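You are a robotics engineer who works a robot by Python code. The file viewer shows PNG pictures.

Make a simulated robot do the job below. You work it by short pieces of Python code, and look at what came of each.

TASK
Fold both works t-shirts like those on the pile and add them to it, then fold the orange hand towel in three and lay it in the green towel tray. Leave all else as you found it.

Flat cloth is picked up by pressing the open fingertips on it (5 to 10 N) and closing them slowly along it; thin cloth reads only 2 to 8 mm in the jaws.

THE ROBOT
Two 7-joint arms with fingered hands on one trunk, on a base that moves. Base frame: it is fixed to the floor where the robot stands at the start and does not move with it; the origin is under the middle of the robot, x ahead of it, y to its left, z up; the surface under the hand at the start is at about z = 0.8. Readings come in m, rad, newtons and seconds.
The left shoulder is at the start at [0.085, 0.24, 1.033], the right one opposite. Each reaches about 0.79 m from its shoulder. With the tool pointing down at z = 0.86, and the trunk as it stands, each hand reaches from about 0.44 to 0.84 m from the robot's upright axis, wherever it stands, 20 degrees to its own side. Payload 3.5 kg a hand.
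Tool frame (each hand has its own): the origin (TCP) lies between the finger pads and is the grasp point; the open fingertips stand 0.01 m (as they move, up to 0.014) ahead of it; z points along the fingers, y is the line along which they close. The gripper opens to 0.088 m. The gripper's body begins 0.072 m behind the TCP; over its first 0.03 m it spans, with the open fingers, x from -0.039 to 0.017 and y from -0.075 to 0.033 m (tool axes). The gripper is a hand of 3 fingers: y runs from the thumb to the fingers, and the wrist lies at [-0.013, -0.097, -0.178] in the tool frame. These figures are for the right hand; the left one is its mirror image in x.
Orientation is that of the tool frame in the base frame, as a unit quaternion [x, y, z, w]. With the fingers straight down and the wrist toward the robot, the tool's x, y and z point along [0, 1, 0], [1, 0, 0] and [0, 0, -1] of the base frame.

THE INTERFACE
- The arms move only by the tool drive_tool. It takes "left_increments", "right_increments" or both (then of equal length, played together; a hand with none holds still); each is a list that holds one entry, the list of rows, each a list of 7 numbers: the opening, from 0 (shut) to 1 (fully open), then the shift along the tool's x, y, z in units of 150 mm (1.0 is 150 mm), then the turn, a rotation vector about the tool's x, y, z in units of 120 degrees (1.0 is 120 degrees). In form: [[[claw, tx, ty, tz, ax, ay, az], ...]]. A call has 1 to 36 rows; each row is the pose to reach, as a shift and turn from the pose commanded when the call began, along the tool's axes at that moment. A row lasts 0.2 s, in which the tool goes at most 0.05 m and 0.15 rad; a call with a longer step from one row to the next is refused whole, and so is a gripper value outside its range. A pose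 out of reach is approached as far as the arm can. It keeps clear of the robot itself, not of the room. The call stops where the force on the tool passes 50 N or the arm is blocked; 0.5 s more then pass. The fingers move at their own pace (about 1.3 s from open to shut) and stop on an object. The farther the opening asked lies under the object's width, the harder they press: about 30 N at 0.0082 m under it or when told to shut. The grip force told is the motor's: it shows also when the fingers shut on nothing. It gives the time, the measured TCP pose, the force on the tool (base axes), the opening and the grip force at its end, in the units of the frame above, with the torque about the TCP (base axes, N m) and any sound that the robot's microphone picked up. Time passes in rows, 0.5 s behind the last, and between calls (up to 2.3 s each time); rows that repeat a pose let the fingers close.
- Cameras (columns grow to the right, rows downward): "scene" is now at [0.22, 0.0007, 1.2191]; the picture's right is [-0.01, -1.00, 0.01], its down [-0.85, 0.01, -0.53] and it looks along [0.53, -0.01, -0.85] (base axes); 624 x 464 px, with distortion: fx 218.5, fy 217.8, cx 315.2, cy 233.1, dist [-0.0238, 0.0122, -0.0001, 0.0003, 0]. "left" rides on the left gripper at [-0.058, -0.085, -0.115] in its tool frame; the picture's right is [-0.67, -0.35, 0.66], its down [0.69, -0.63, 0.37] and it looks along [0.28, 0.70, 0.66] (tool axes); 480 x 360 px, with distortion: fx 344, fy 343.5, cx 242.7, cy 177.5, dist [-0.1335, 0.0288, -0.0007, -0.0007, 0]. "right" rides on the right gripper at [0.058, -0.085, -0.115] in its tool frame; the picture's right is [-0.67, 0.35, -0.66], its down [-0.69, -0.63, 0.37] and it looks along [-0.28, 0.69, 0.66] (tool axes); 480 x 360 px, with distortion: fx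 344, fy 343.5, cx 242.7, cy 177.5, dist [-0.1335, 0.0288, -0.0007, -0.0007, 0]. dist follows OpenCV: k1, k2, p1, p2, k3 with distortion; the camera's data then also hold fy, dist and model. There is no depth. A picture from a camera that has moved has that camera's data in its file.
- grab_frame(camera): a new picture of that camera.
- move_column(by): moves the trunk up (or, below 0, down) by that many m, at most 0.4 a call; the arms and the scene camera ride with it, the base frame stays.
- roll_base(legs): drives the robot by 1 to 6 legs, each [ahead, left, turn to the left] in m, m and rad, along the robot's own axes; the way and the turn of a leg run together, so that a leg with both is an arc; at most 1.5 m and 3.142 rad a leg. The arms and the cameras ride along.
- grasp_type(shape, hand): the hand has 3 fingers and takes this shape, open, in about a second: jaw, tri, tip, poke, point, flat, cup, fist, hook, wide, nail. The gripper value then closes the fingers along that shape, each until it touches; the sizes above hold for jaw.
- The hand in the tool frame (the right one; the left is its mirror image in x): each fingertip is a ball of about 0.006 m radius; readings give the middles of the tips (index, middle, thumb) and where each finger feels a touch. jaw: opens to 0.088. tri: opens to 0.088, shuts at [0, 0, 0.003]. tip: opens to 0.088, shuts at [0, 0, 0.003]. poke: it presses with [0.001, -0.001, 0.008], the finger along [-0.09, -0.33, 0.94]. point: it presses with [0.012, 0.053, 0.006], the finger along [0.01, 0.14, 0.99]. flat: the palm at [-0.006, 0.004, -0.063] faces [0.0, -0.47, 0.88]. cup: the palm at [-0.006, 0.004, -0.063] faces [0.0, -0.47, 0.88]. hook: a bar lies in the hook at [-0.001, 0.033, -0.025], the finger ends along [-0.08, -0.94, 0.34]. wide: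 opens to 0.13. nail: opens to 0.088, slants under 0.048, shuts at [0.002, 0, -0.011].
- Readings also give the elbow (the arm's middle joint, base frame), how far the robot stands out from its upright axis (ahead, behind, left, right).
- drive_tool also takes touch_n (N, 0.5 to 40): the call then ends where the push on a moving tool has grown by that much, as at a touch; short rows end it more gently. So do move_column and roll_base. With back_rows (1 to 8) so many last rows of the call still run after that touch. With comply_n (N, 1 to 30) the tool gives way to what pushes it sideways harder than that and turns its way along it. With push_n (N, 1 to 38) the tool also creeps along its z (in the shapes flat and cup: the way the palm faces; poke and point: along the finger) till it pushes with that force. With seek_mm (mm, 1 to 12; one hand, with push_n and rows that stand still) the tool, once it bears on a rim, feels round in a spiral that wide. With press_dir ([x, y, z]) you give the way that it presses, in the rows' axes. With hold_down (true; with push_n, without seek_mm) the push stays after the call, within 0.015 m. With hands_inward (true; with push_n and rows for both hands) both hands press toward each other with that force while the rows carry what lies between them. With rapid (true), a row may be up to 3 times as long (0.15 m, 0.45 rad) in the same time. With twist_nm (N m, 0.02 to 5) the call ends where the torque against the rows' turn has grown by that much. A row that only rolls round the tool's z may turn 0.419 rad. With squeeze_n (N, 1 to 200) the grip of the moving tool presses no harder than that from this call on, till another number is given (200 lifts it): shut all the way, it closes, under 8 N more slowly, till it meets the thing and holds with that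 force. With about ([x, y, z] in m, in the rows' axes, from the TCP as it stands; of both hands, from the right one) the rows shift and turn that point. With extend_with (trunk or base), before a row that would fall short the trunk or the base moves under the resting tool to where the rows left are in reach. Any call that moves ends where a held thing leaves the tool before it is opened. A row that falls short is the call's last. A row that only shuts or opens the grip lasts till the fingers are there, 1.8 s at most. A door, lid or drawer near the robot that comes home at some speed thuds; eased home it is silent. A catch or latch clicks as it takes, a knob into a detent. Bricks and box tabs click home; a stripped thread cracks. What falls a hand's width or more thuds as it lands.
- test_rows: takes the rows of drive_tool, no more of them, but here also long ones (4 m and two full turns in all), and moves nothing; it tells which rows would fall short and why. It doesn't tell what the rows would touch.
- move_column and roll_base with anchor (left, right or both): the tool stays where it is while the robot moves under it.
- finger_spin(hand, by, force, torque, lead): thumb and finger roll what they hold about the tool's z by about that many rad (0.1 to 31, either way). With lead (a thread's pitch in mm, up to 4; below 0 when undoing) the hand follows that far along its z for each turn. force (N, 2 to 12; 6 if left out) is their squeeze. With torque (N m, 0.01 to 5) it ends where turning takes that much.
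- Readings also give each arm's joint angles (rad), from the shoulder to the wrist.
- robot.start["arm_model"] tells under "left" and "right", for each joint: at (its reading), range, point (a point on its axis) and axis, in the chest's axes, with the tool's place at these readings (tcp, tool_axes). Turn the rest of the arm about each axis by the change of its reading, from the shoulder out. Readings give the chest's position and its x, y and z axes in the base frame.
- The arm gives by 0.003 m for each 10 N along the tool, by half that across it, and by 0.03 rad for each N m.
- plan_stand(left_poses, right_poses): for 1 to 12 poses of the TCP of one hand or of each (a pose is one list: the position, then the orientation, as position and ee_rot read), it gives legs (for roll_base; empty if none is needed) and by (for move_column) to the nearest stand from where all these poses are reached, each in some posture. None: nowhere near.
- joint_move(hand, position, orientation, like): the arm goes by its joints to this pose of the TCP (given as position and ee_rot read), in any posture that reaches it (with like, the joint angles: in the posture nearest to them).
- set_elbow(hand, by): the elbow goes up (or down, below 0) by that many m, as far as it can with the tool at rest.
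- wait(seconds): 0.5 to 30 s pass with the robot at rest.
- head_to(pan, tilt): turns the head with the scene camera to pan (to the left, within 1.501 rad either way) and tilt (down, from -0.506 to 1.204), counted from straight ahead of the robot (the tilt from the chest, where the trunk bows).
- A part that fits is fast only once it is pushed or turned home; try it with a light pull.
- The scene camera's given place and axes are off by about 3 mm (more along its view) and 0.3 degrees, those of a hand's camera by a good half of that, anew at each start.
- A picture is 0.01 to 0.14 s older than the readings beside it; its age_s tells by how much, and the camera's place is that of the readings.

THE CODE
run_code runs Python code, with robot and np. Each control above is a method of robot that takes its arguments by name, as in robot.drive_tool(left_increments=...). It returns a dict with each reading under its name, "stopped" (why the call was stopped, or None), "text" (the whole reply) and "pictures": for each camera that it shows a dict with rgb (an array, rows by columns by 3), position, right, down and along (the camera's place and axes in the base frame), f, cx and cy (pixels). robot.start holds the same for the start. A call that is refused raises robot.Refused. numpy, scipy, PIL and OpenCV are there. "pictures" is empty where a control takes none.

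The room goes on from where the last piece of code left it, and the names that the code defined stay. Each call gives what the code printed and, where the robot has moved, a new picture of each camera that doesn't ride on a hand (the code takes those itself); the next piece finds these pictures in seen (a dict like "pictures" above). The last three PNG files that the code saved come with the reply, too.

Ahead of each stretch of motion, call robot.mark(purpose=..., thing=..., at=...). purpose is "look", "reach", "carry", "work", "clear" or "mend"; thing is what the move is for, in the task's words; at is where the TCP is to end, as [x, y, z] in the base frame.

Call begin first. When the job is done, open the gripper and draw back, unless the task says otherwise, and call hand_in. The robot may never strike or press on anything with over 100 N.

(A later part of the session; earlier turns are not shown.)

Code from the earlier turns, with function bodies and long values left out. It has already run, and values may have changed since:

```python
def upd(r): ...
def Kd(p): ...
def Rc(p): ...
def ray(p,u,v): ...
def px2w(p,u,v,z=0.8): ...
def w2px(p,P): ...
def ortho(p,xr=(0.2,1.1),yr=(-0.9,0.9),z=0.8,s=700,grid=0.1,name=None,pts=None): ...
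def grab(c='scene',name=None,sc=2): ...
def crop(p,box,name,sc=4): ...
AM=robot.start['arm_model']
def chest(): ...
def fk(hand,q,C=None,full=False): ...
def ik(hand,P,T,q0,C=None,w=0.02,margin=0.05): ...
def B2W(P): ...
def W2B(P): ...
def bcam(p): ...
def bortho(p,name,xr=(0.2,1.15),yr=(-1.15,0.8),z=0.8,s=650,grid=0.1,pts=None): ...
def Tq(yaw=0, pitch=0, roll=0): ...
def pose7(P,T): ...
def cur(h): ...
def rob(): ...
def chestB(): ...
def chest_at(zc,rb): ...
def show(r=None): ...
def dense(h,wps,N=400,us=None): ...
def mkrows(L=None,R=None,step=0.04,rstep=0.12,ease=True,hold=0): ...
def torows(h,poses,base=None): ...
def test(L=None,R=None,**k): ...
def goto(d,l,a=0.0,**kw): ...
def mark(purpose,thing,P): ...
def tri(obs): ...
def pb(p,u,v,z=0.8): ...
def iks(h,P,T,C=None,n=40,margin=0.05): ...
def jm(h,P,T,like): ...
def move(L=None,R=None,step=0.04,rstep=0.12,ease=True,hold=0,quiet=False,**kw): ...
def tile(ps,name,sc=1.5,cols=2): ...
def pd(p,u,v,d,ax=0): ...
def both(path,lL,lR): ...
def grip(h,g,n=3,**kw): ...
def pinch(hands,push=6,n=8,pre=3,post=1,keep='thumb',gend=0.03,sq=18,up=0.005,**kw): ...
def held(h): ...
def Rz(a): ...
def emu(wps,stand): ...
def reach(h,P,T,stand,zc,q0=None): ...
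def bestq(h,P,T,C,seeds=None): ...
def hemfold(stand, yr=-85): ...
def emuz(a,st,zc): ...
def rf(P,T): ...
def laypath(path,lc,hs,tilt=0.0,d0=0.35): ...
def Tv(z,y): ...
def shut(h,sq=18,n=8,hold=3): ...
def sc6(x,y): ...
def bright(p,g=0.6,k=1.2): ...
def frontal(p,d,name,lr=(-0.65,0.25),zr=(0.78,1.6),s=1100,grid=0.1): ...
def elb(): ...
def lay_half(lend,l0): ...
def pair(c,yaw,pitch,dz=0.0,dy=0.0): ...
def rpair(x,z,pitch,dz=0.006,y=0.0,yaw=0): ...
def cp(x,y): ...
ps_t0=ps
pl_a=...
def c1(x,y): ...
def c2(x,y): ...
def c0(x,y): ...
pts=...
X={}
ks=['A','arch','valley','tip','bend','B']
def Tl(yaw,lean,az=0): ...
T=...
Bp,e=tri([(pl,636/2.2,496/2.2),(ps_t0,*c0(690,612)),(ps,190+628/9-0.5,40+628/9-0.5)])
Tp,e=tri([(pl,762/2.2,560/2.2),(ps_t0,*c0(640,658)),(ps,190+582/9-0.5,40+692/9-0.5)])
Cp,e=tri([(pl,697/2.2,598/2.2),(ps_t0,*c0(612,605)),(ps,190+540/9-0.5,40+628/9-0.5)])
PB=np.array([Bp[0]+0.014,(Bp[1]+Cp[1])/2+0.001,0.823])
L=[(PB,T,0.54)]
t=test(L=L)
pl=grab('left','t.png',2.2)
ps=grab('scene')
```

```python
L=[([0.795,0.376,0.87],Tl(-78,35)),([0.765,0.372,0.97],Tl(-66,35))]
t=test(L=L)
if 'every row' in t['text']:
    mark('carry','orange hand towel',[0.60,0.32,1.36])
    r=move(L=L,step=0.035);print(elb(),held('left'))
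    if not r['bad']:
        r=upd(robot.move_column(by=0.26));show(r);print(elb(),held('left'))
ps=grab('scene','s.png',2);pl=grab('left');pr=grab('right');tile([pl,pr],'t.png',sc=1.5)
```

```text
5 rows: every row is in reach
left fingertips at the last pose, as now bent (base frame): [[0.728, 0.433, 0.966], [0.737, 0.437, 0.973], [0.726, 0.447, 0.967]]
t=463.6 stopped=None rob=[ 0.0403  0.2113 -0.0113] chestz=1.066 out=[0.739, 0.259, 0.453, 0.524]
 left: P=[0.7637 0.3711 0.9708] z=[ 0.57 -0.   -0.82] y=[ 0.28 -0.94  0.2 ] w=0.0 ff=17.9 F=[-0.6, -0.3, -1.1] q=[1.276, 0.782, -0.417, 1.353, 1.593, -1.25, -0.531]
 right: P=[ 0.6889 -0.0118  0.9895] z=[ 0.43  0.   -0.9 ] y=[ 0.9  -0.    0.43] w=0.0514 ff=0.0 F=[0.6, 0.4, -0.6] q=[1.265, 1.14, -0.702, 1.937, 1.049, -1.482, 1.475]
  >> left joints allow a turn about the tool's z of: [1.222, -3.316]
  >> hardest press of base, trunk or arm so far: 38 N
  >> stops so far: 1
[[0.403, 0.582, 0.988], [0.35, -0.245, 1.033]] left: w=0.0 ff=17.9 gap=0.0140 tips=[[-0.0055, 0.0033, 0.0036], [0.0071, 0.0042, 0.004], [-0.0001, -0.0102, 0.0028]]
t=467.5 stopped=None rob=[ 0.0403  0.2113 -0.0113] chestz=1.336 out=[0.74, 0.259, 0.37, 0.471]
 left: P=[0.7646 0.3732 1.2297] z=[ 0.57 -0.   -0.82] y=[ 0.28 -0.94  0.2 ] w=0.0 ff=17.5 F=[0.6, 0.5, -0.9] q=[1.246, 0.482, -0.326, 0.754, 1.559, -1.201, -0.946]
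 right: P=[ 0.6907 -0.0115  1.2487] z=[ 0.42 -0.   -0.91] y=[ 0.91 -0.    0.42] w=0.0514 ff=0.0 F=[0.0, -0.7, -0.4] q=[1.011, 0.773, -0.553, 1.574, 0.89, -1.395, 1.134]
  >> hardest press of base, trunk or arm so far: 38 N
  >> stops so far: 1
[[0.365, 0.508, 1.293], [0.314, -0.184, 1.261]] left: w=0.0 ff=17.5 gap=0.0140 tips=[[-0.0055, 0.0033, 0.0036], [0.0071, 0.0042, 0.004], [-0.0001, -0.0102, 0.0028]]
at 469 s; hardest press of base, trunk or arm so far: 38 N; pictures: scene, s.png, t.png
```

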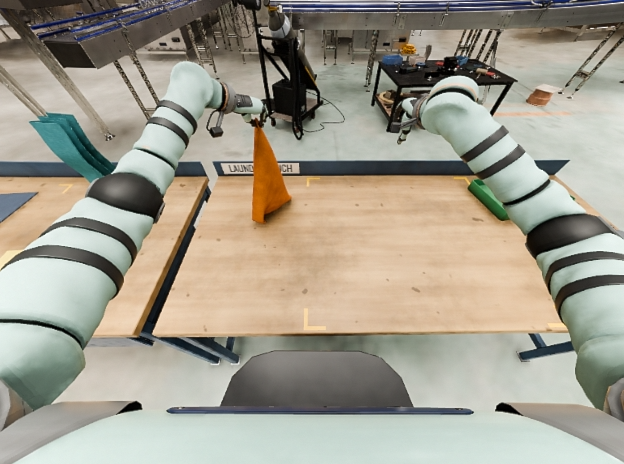

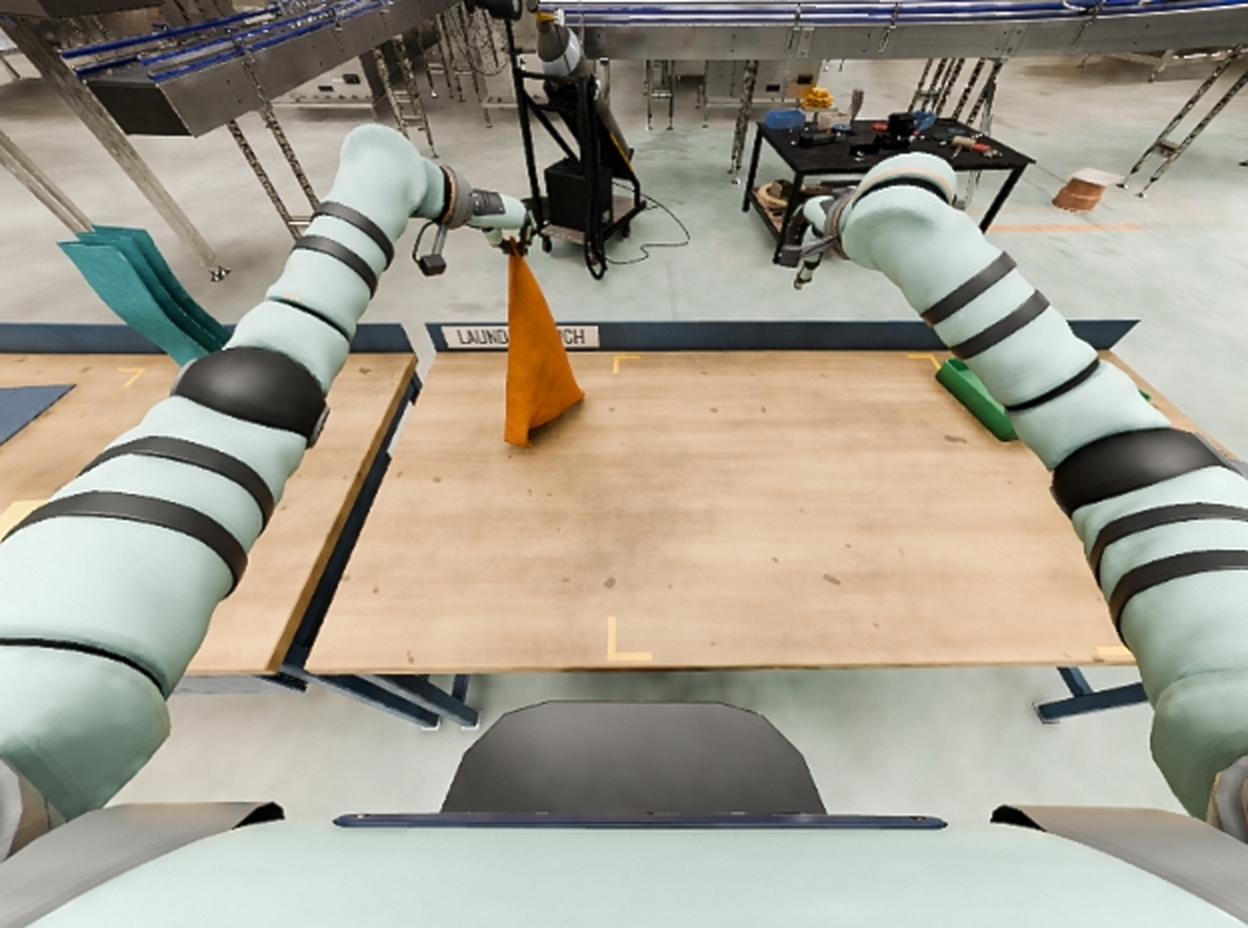

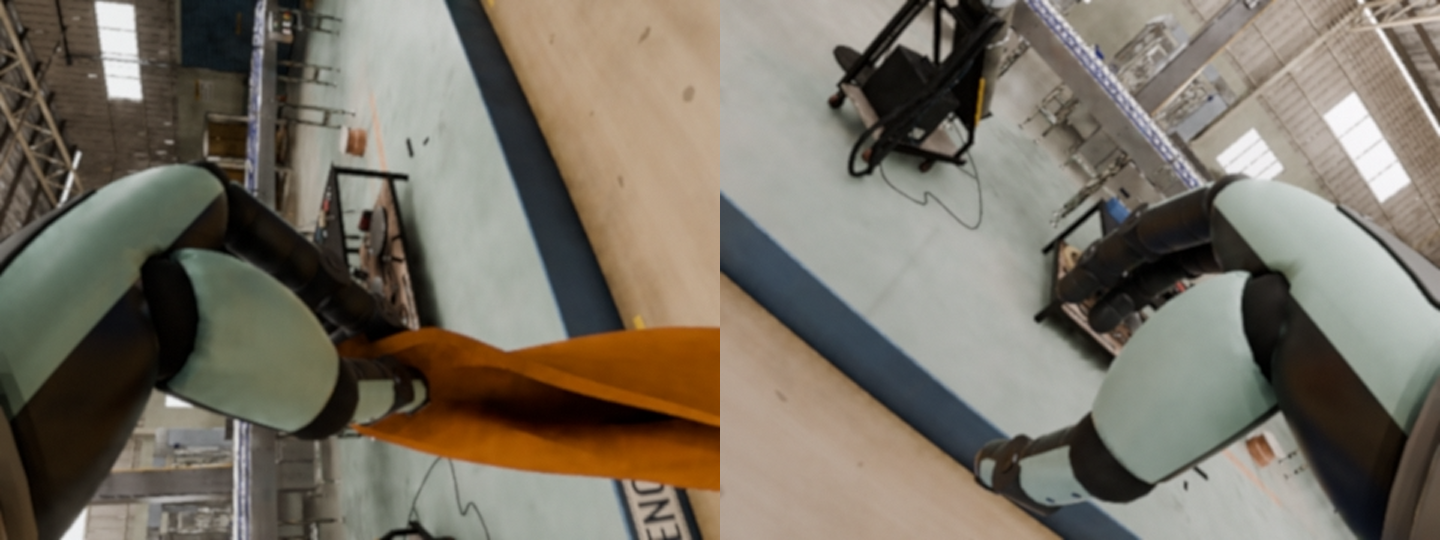

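```python
L=[([0.68,0.36,1.34],Tl(-35,35)),([0.58,0.33,1.40],Tq(-5,40))]
R=[([0.58,-0.03,1.17],Tq(15,35),0.6),([0.47,0.02,1.08],Tq(30,40),0.6)]
t=test(L=L,R=R)
if 'every row' in t['text']:
    r=move(L=L,R=R,step=0.03);print(elb(),held('left'))
    ps=grab('scene','s.png',2);pl=grab('left');pr=grab('right');tile([pl,pr],'t.png',sc=1.5)
```

```text
12 rows: every row is in reach
left fingertips at the last pose, as now bent (base frame): [[0.553, 0.374, 1.4], [0.554, 0.386, 1.401], [0.542, 0.379, 1.393]]
right fingertips at the last pose, as now bent (base frame): [[0.485, 0.08, 1.1], [0.494, 0.068, 1.1], [0.447, 0.047, 1.058]]
t=472.6 stopped=None rob=[ 0.0403  0.2113 -0.0113] chestz=1.335 out=[0.556, 0.259, 0.395, 0.555]
 left: P=[0.5797 0.3284 1.4024] z=[ 0.64 -0.06 -0.76] y=[ 0.76 -0.07  0.64] w=0.0 ff=17.9 F=[-0.7, -0.7, -0.3] q=[1.087, 0.522, -0.304, 2.051, 0.915, -2.019, 1.333]
 right: P=[0.4686 0.019  1.0812] z=[ 0.56  0.32 -0.76] y=[0.66 0.38 0.64] w=0.0514 ff=0.1 F=[-0.5, 0.4, 0.2] q=[0.045, 0.946, -0.449, 2.199, 0.311, -0.45, 0.784]
  >> left joints allow a turn about the tool's z of: [5.236, -1.396]
  >> right joints allow a turn about the tool's z of: [1.222, -4.538]
  >> hardest press of base, trunk or arm so far: 38 N
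  >> stops so far: 1
[[0.348, 0.536, 1.254], [0.087, -0.266, 1.152]] left: w=0.0 ff=17.9 gap=0.0117 tips=[[-0.005, 0.0012, 0.0036], [0.0071, 0.0042, 0.004], [0.0021, -0.009, 0.0024]]
at 474 s; hardest press of base, trunk or arm so far: 38 N; pictures: scene, s.png, t.png
```

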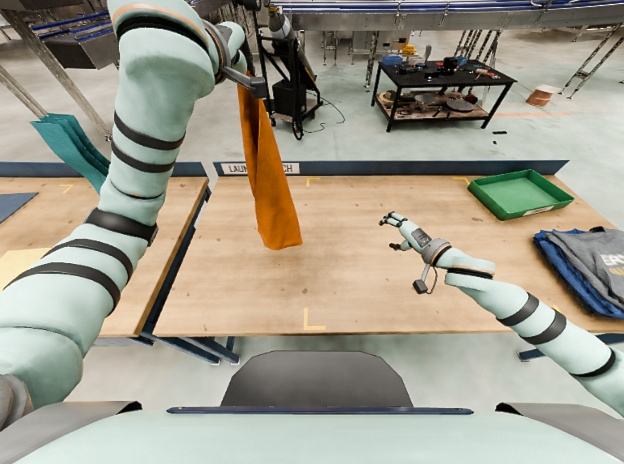

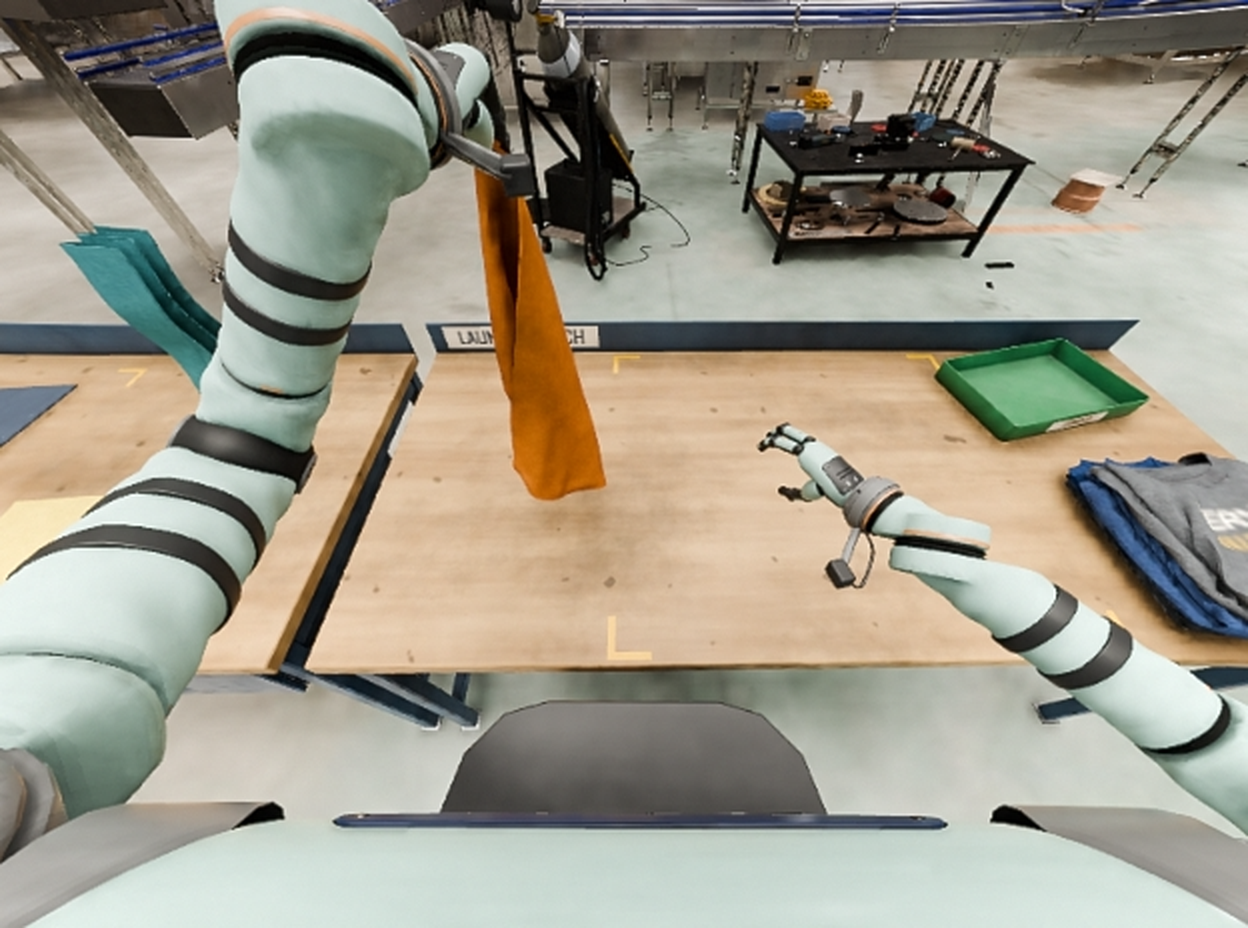

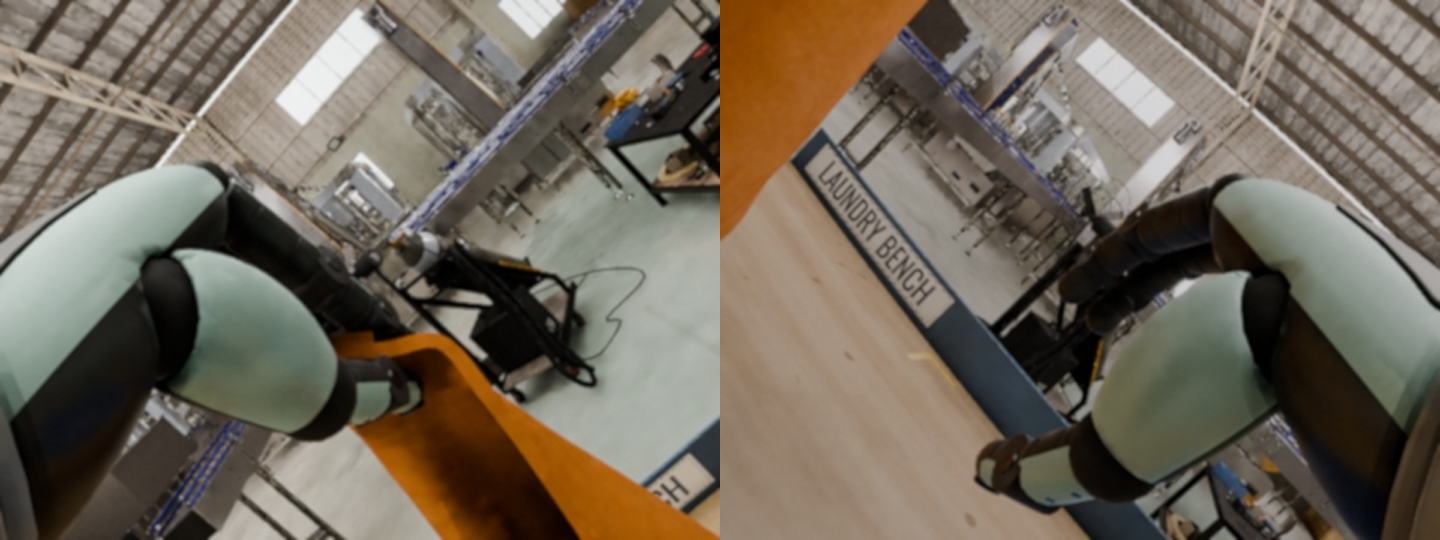

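```python
def gam(p,g=0.7):
    q=dict(p);q['rgb']=(255*(p['rgb']/255.)**g).astype(np.uint8);return q
crop(gam(ps),(215,60,325,260),'c.png',6)
frontal(gam(ps),0.58,'f.png',(0.15,0.5),(0.8,1.45))
ps_h0=ps;pr_h0=pr
```

```text
at 474 s; hardest press of base, trunk or arm so far: 38 N; pictures: c.png, f.png
```

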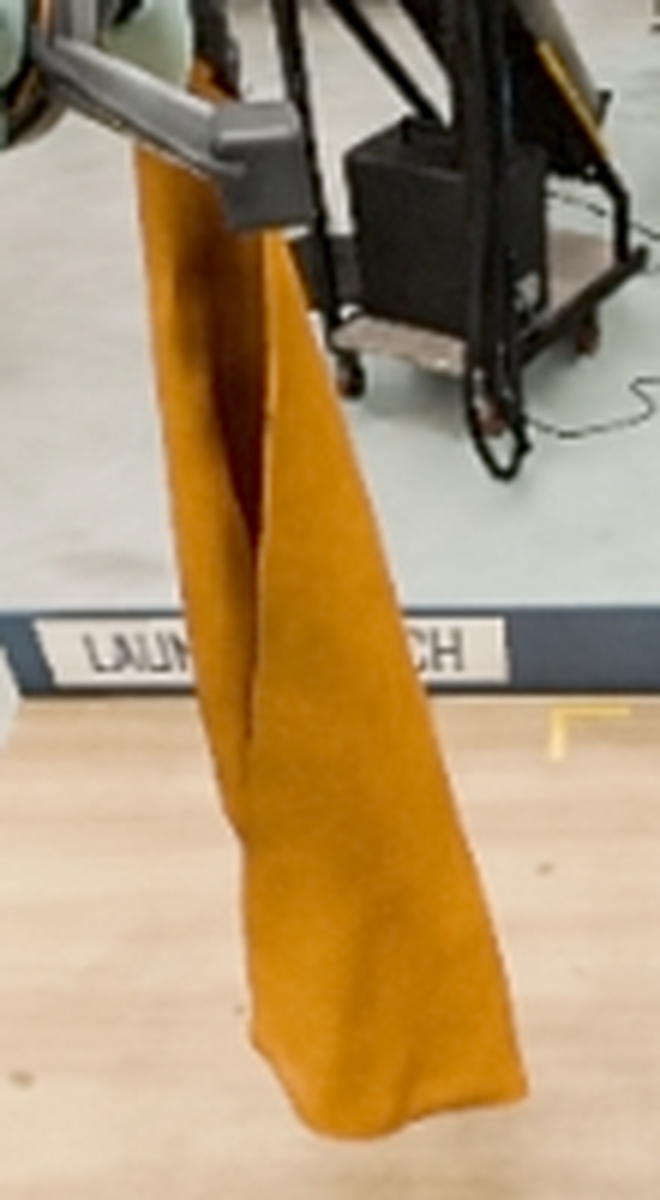

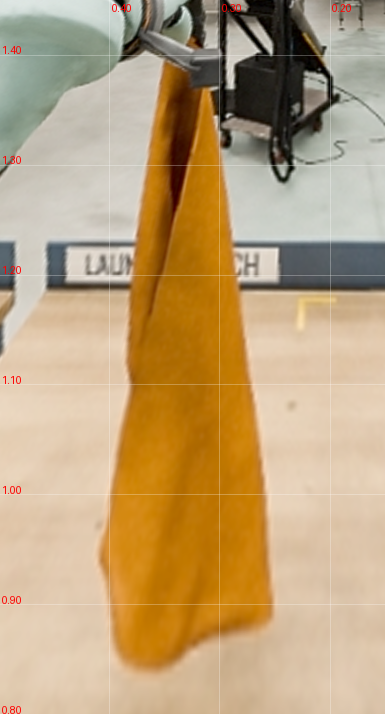

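```python
for yw in (60,50,40,30):
    L=[([0.57,0.33,1.40],Tq(yw/2,28)),([0.56,0.33,1.40],Tq(yw,15))]
    R=[([0.46,0.06,1.08],Tq(45,42),0.6),([0.45,0.10,1.08],Tq(55,42),0.6)]
    t=test(L=L,R=R)
    if 'every row' in t['text']: break
else: raise SystemExit
mark('reach','orange hand towel',[0.52,0.30,1.11])
r=move(L=L,R=R,step=0.03,rstep=0.1);print(elb(),held('left'))
ps=grab('scene','s.png',2);pl=grab('left');pr=grab('right');tile([pl,pr],'t.png',sc=1.5)
crop(gam(ps),(205,60,335,270),'c.png',5.5)
```

```text
13 rows: every row is in reach
left fingertips at the last pose, as now bent (base frame): [[0.534, 0.379, 1.397], [0.524, 0.386, 1.396], [0.523, 0.372, 1.394]]
right fingertips at the last pose, as now bent (base frame): [[0.449, 0.165, 1.099], [0.462, 0.158, 1.099], [0.429, 0.12, 1.056]]
t=481.9 stopped=None rob=[ 0.0403  0.2113 -0.0113] chestz=1.335 out=[0.541, 0.259, 0.295, 0.562]
 left: P=[0.5598 0.3293 1.4001] z=[ 0.12  0.23 -0.97] y=[0.49 0.84 0.26] w=0.0 ff=17.7 F=[-0.2, -0.5, -1.4] q=[2.414, 0.545, -2.08, 1.325, 2.463, -2.086, 2.653]
 right: P=[0.4518 0.0996 1.079 ] z=[ 0.39  0.55 -0.74] y=[0.42 0.61 0.67] w=0.0514 ff=0.0 F=[-0.1, -0.2, 0.1] q=[0.456, 1.107, -0.916, 2.084, 0.379, -0.035, 0.637]
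  >> left joints allow a turn about the tool's z of: [2.967, -0.349]
  >> right joints allow a turn about the tool's z of: [1.745, -4.189]
  >> hardest press of base, trunk or arm so far: 38 N
  >> stops so far: 1
[[0.278, 0.422, 1.587], [0.173, -0.28, 1.211]] left: w=0.0 ff=17.7 gap=0.0111 tips=[[-0.005, -0.0001, 0.0031], [0.0063, 0.004, 0.004], [0.0023, -0.0091, 0.0031]]
at 483 s; hardest press of base, trunk or arm so far: 38 N; pictures: scene, s.png, t.png, c.png
```

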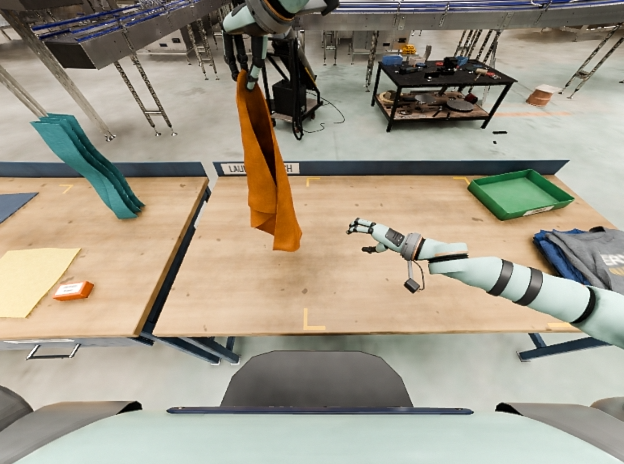

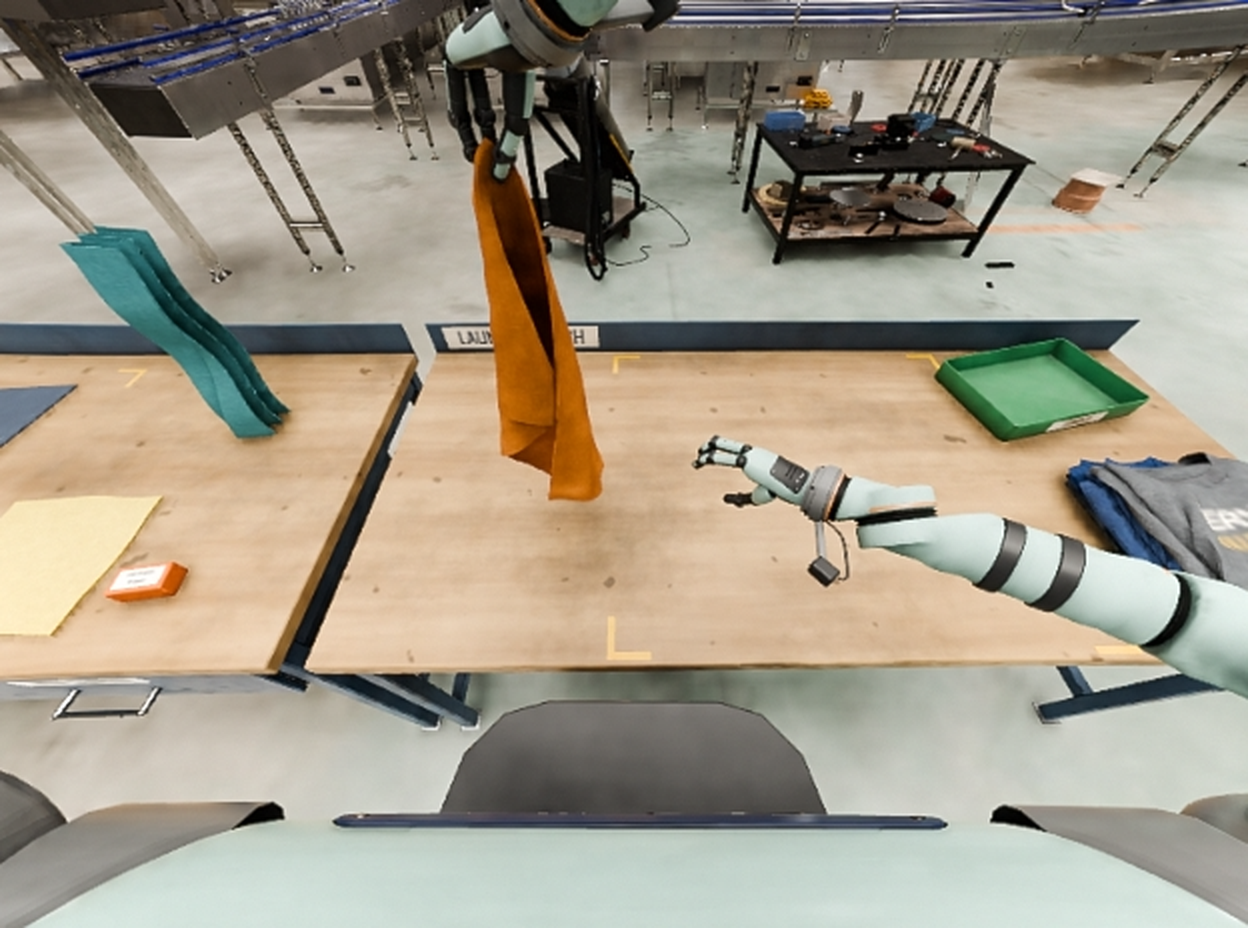

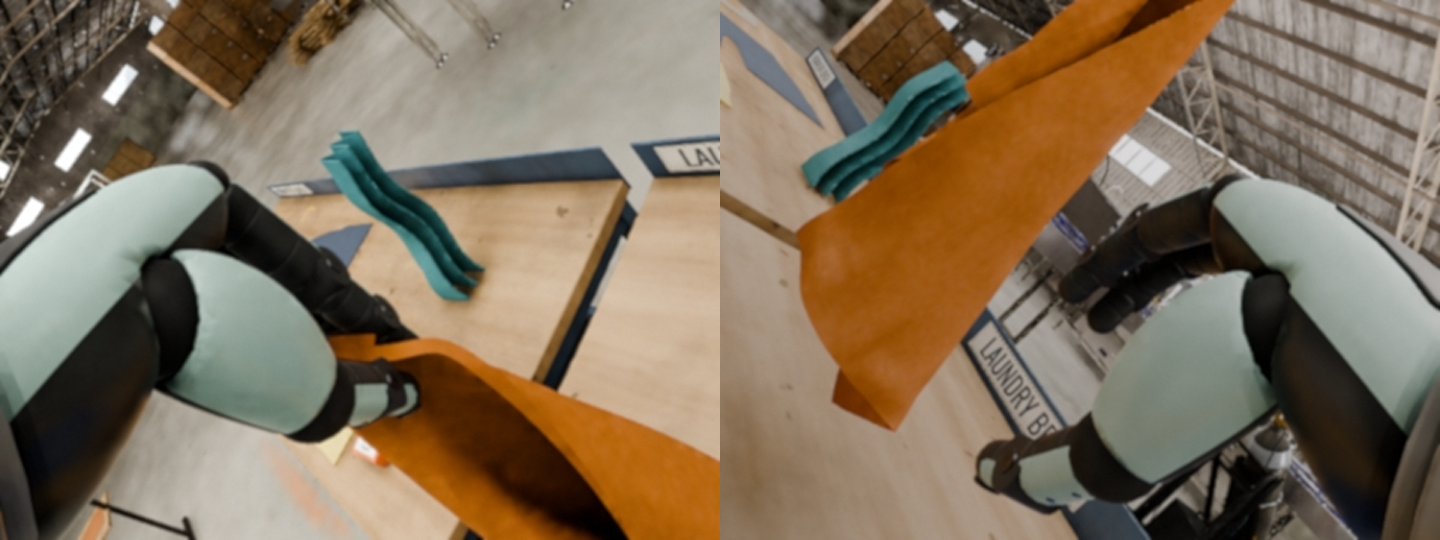

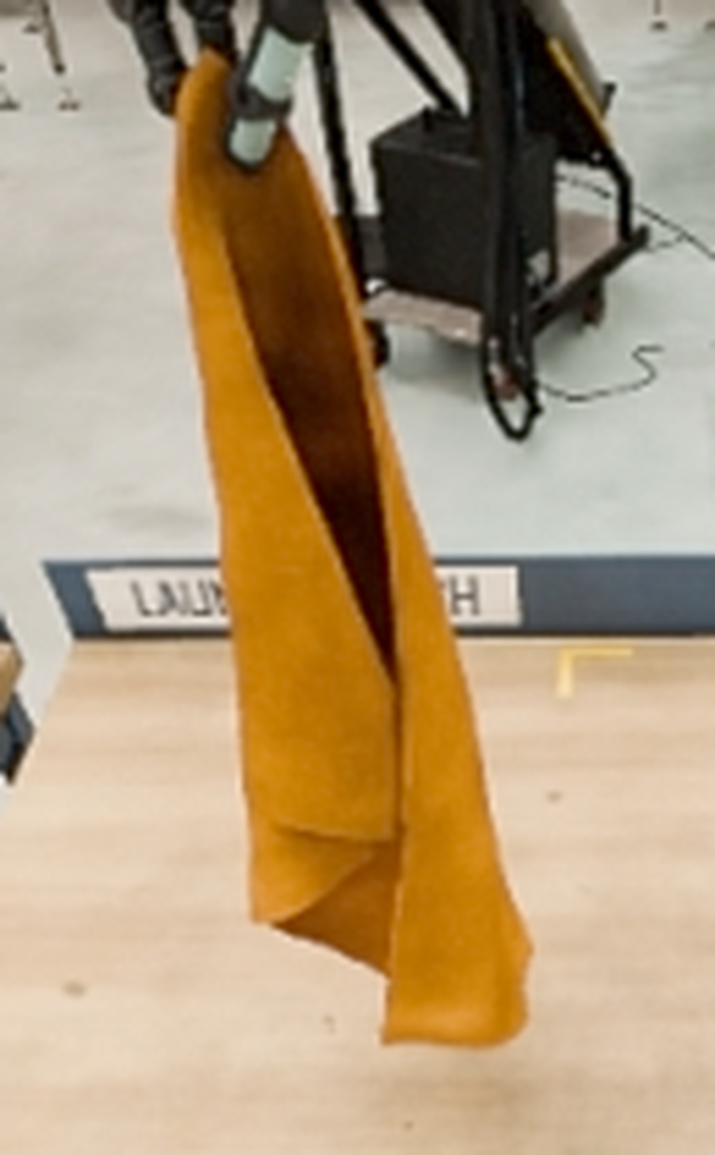

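```python
crop(gam(pr,0.8),(30,0,350,300),'c.png',3.5)
def cs(x,y): return (205+x/5.5-0.5,60+y/5.5-0.5)
print('Aprime',tri([(ps,*cs(385,1042)),(pr,(798-720)/1.5,233/1.5)]))
for dd in (0.48,0.50,0.52,0.54,0.56):
    P=pd(ps,*cs(392,838),dd);print(dd,P,(w2px(pr,B2W(P))[0]-[30,0])*3.5)
ps_h1=ps;pr_h1=pr
```

```text
Aprime (array([0.4859, 0.3306, 0.9828]), [0.4, 1.5])
0.48 [0.48   0.3012 1.1549] [555.9152 121.8625]
0.5 [0.5    0.3062 1.1339] [532.2816 224.8451]
0.52 [0.52   0.3113 1.1129] [511.4547 317.8457]
0.54 [0.54   0.3163 1.092 ] [493.0621 401.847 ]
0.56 [0.56   0.3214 1.071 ] [476.7727 477.7979]
at 483 s; hardest press of base, trunk or arm so far: 38 N; pictures: c.png
```

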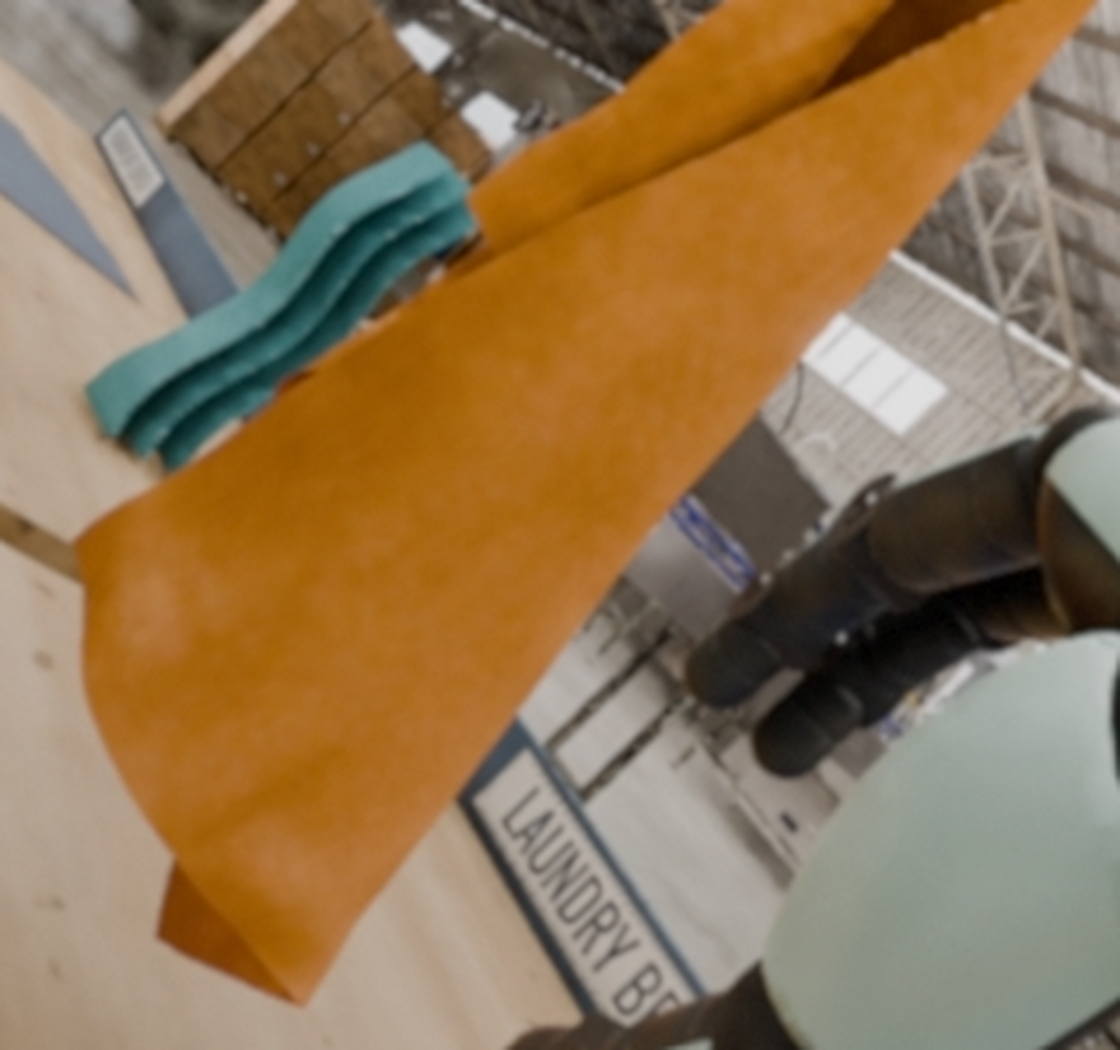

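```python
curve=np.array([(78,545),(86,610),(85,680),(100,735),(120,780),(150,830),(180,865),(240,935),(305,1003)],float)
cv=np.concatenate([np.linspace(a,b,20) for a,b in zip(curve,curve[1:])])/3.5+[30,0]
for x,y in [(385,1042),(420,1043),(450,1045),(480,1046),(505,1042),(522,1022),(528,990),(532,950)]:
    best=min(((np.min(np.linalg.norm(cv-w2px(pr_h1,B2W(pd(ps_h1,*cs(x,y),dd)))[0],axis=1)),dd) for dd in np.arange(0.44,0.70,0.002)))
    print((x,y),pd(ps_h1,*cs(x,y),best[1]),round(best[0],1))
# long edge
curve=np.array([(78,545),(170,480),(280,395),(450,285),(620,195),(830,90),(1000,5)],float)
cv=np.concatenate([np.linspace(a,b,40) for a,b in zip(curve,curve[1:])])/3.5+[30,0]
for x,y in [(390,980),(400,900),(402,820),(398,700)]:
    best=min(((np.min(np.linalg.norm(cv-w2px(pr_h1,B2W(pd(ps_h1,*cs(x,y),dd)))[0],axis=1)),dd) for dd in np.arange(0.44,0.70,0.002)))
    print('edge',(x,y),pd(ps_h1,*cs(x,y),best[1]),round(best[0],1))
print(np.array(AM['right']['range']))
```

```text
(385, 1042) [0.494  0.3326 0.9731] 0.4
(420, 1043) [0.502  0.3151 0.9599] 0.2
(450, 1045) [0.502  0.298  0.9576] 0.2
(480, 1046) [0.5    0.2803 0.9593] 0.0
(505, 1042) [0.504  0.2662 0.9573] 0.7
(522, 1022) [0.524  0.2575 0.9489] 0.4
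(528, 990) [0.558  0.2558 0.9349] 0.6
(532, 950) [0.606  0.2558 0.9145] 0.4
edge (390, 980) [0.49   0.3201 1.0371] 0.8
edge (400, 900) [0.494  0.307  1.0966] 0.5
edge (402, 820) [0.504  0.3009 1.1417] 0.7
edge (398, 700) [0.52   0.2964 1.1992] 0.3
[[-1.1519  2.9671]
 [-0.4014  2.5656]
 [-2.5656  2.5656]
 [ 0.0349  2.5133]
 [-2.8623  2.8623]
 [-2.8623  2.8623]
 [-3.002   3.002 ]]
at 483 s; hardest press of base, trunk or arm so far: 38 N; pictures: none, as the robot has not moved
```

```python
for yw in (-115,-105,-95):
    L=[([0.545,0.315,1.40],Tq(10,22)),([0.52,0.29,1.40],Tq(-45,18)),([0.49,0.27,1.40],Tq(yw,8))]
    R=[([0.47,0.07,1.06],Tq(48,36,10),0.55),([0.49,0.06,1.04],Tq(40,28,22),0.55),([0.51,0.08,1.03],Tq(30,20,35),0.5)]
    t=test(L=L,R=R)
    if 'every row' in t['text']: break
else: raise SystemExit
mark('reach','orange hand towel',[0.56,0.25,0.99])
r=move(L=L,R=R,step=0.03,rstep=0.12);print(elb(),held('left'))
ps=grab('scene','s.png',2);pl=grab('left');pr=grab('right');tile([pl,pr],'t.png',sc=1.5)
crop(gam(ps),(215,60,355,290),'c.png',5)
```

```text
28 rows: every row is in reach
left fingertips at the last pose, as now bent (base frame): [[0.459, 0.314, 1.396], [0.468, 0.307, 1.395], [0.47, 0.32, 1.395]]
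right fingertips at the last pose, as now bent (base frame): [[0.526, 0.143, 1.04], [0.533, 0.133, 1.032], [0.471, 0.114, 1.02]]
t=490.3 stopped=None rob=[ 0.0403  0.2113 -0.0113] chestz=1.334 out=[0.566, 0.259, 0.369, 0.538]
 left: P=[0.4909 0.2719 1.3983] z=[-0.05 -0.14 -0.99] y=[-0.39 -0.91  0.14] w=0.0 ff=18.2 F=[-0.2, -0.3, -0.7] q=[1.491, 0.545, -0.384, 1.178, 2.862, -2.449, 0.145]
 right: P=[0.5079 0.0796 1.0316] z=[ 0.02  0.64 -0.77] y=[0.91 0.3  0.27] w=0.0443 ff=0.1 F=[-0.3, -0.1, 0.2] q=[0.817, 1.096, -1.264, 1.808, 0.892, -0.113, 1.065]
  >> left joints allow a turn about the tool's z of: [0.0, -3.142]
  >> right joints allow a turn about the tool's z of: [1.745, -5.411]
  >> hardest press of base, trunk or arm so far: 38 N
  >> stops so far: 1
[[0.374, 0.502, 1.371], [0.236, -0.257, 1.253]] left: w=0.0 ff=18.2 gap=0.0107 tips=[[-0.005, 0.0015, 0.0026], [0.0069, 0.0035, 0.0042], [0.0, -0.0082, 0.0026]]
at 492 s; hardest press of base, trunk or arm so far: 38 N; pictures: scene, s.png, t.png, c.png
```

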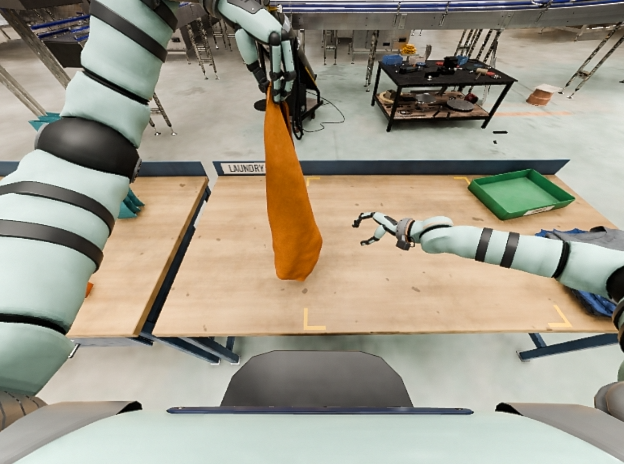

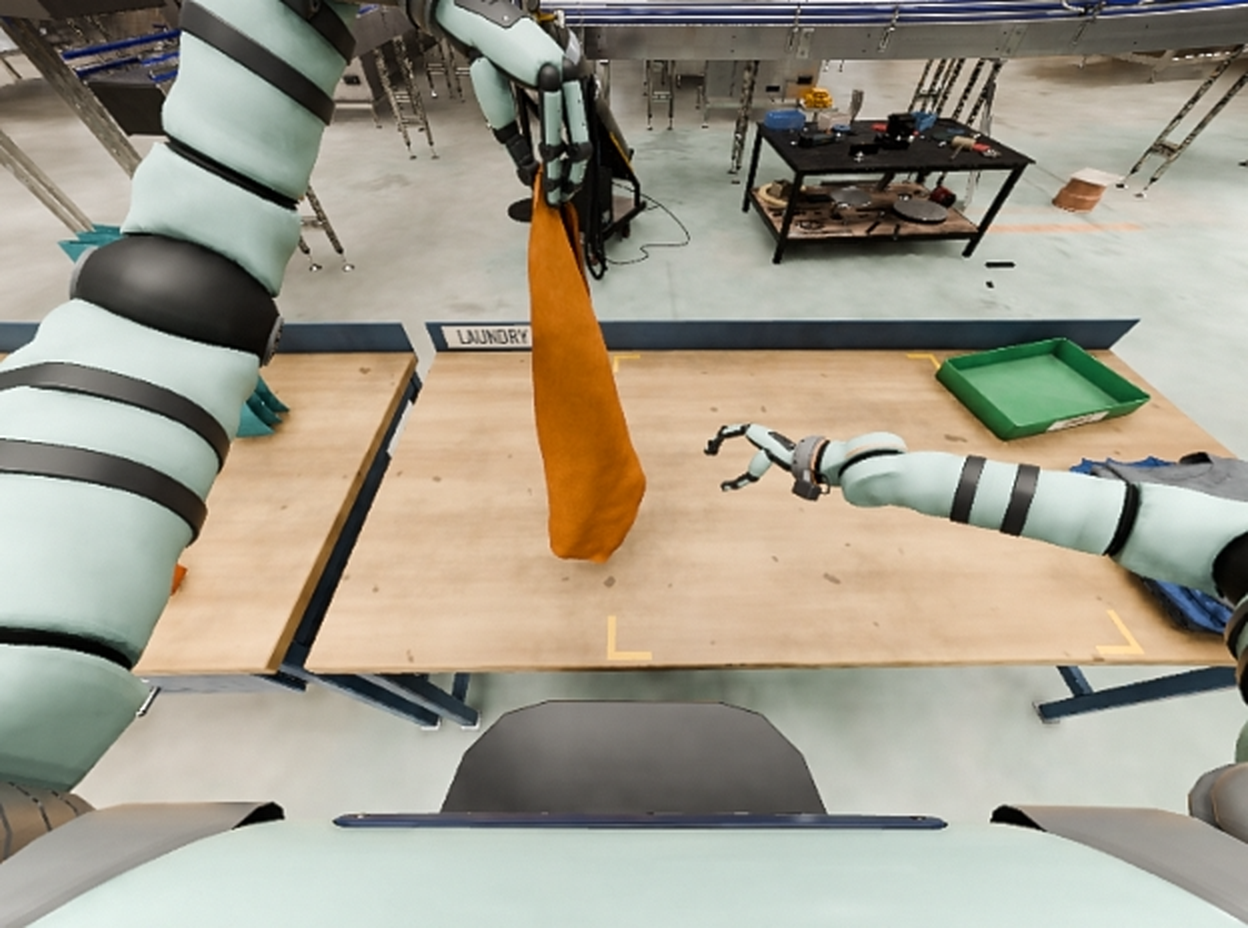

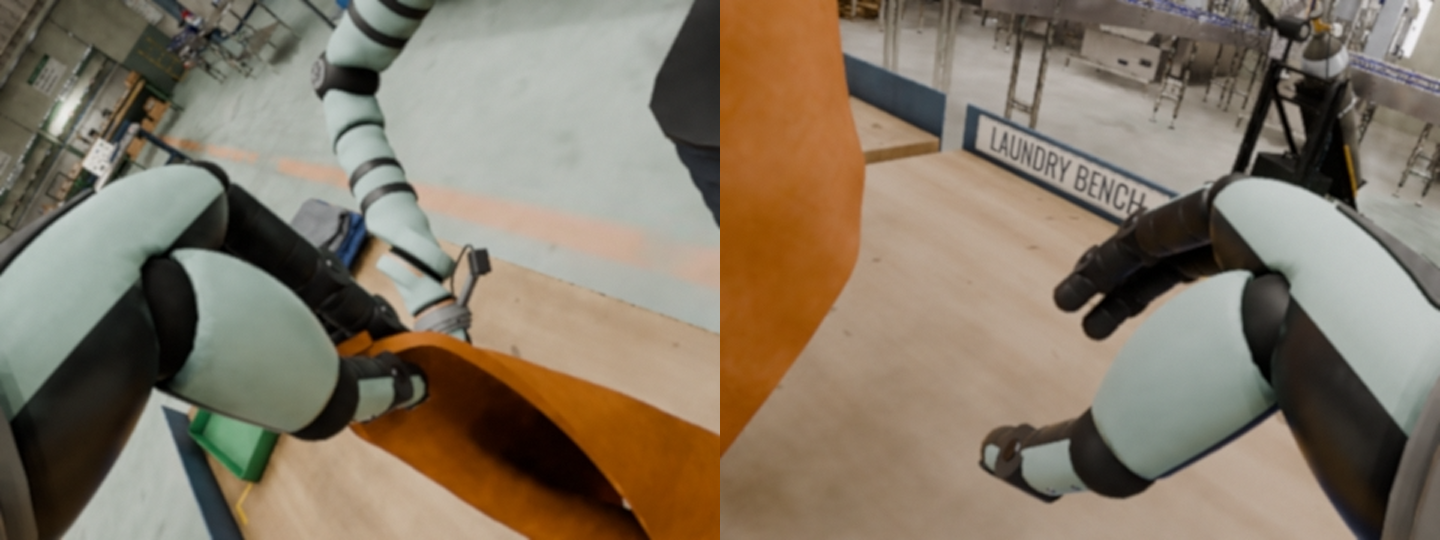

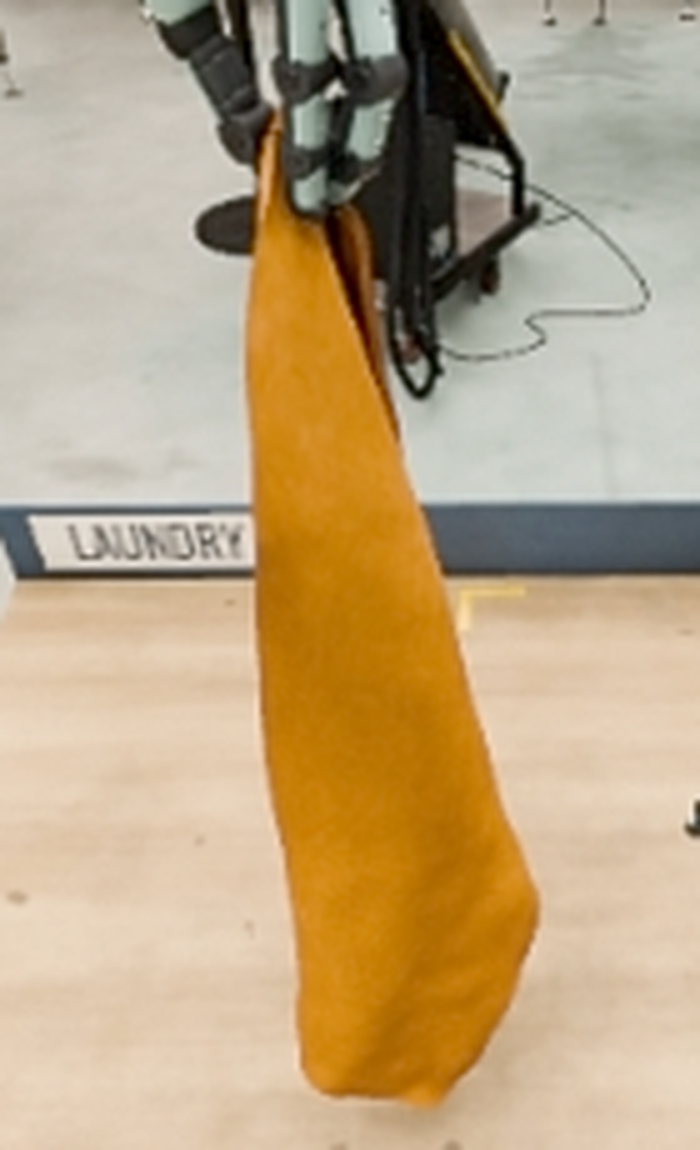

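```python
TA=Tq(35,0,95)
R=[([0.57,0.08,1.05],Tq(33,10,55),0.45),([0.615,0.13,1.04],Tq(35,0,72),0.42)]
R2=[([0.615,0.20,0.985],TA,0.4),([0.555,0.29,0.99],TA,0.4)]
t=test(R=R+R2)
if 'every row' in t['text']:
    r=move(R=R,step=0.03);print(elb(),held('left'))
    ps=grab('scene','s.png',2);pr=grab('right','t.png',2.2);pr_a=pr
    print(w2px(pr,B2W([0.56,0.28,0.976]))[0]*2.2)
```

```text
15 rows: right hand would fall short: row 7, 8, 9, 10, 11, 12, 13, 14, 15 (row 7: the arm is stretched; short by 0.015 m and 0.07 rad; the last pose is in reach with the trunk moved by -0.15 m; with extend_with the robot looks for a place from which the rows are in reach)
right fingertips at the last pose, as now bent (base frame): [[0.548, 0.359, 0.994], [0.547, 0.36, 0.98], [0.505, 0.322, 0.989]]
at 493 s; hardest press of base, trunk or arm so far: 38 N; pictures: scene
```

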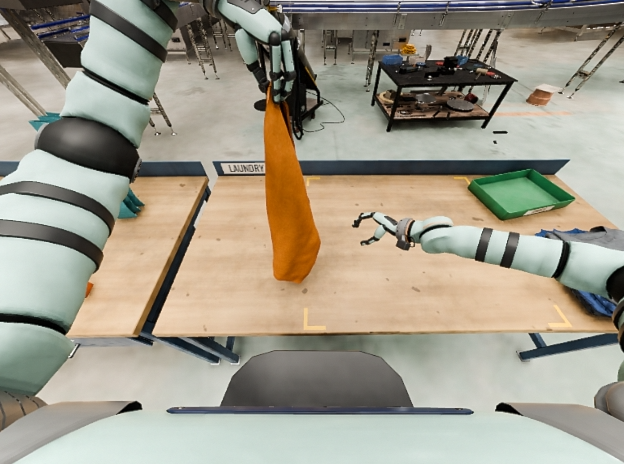

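```python
ok=False
for PLn in ([0.44,0.21,1.50],[0.45,0.22,1.48],[0.43,0.23,1.47]):
    PLn=np.array(PLn);A0=PLn+[0.07,0.007,-0.423]
    L=[((cur('left')[0]+PLn)/2,Tq(-114,8)),(PLn,Tq(-115,8))]
    R=[(A0+[0.02,-0.19,0.03],Tq(33,10,55),0.45),(A0+[0.06,-0.15,0.06],Tq(35,0,72),0.42)]
    R2=[(A0+[0.055,-0.08,0.01],TA,0.4),(A0+[-0.01,0.015,0.015],TA,0.4)]
    t=test(L=L+[L[-1]]*2,R=R+R2)
    if 'every row' in t['text']: ok=True;break
if ok:
    mark('reach','orange hand towel',A0)
    r=move(L=L,R=R,step=0.025);print(elb(),held('left'))
    ps=grab('scene','s.png',2);pr=grab('right','t.png',2.2);pr_a=pr
    print(A0,w2px(pr,B2W(A0))[0]*2.2)
```

```text
15 rows: left hand would fall short: row 3, 4, 5, 6, 7, 8, 9, 10, 11, 12, 13, 14, 15 (row 3: joint 5 at its end (1 is at the shoulder); short by 0.019 m and 0.017 rad; another posture of the arm reaches the last pose; with extend_with the robot looks for a place from which the rows are in reach)
left fingertips at the last pose, as now bent (base frame): [[0.415, 0.247, 1.497], [0.425, 0.241, 1.497], [0.423, 0.255, 1.496]]
right fingertips at the last pose, as now bent (base frame): [[0.498, 0.297, 1.096], [0.497, 0.298, 1.082], [0.455, 0.26, 1.091]]
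15 rows: left hand would fall short: row 3, 4, 5, 6, 7, 8, 9, 10, 11, 12, 13, 14, 15 (row 3: joint 5 at its end (1 is at the shoulder); short by 0.017 m and 0.017 rad; another posture of the arm reaches the last pose; with extend_with the robot looks for a place from which the rows are in reach)
right hand would fall short: row 10, 11, 12 (row 10: the arm is stretched; short by 0.018 m and 0.07 rad; another posture of the arm reaches the last pose; with extend_with the robot looks for a place from which the rows are in reach)
left fingertips at the last pose, as now bent (base frame): [[0.424, 0.258, 1.477], [0.434, 0.252, 1.477], [0.432, 0.265, 1.476]]
right fingertips at the last pose, as now bent (base frame): [[0.507, 0.308, 1.076], [0.506, 0.308, 1.062], [0.464, 0.27, 1.071]]
15 rows: left hand would fall short: row 3, 4, 5, 6, 7, 8, 9, 10, 11, 12, 13, 14, 15 (row 3: joint 5 at its end (1 is at the shoulder); short by 0.017 m and 0.017 rad; another posture of the arm reaches the last pose; with extend_with the robot looks for a place from which the rows are in reach)
right hand would fall short: row 11 (row 11: the arm is stretched; short by 0.015 m and 0.07 rad; another posture of the arm reaches the last pose; with extend_with the robot looks for a place from which the rows are in reach)
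left fingertips at the last pose, as now bent (base frame): [[0.403, 0.266, 1.468], [0.413, 0.26, 1.467], [0.411, 0.274, 1.466]]
right fingertips at the last pose, as now bent (base frame): [[0.486, 0.316, 1.066], [0.486, 0.317, 1.052], [0.443, 0.279, 1.061]]
at 493 s; hardest press of base, trunk or arm so far: 38 N; pictures: scene
```

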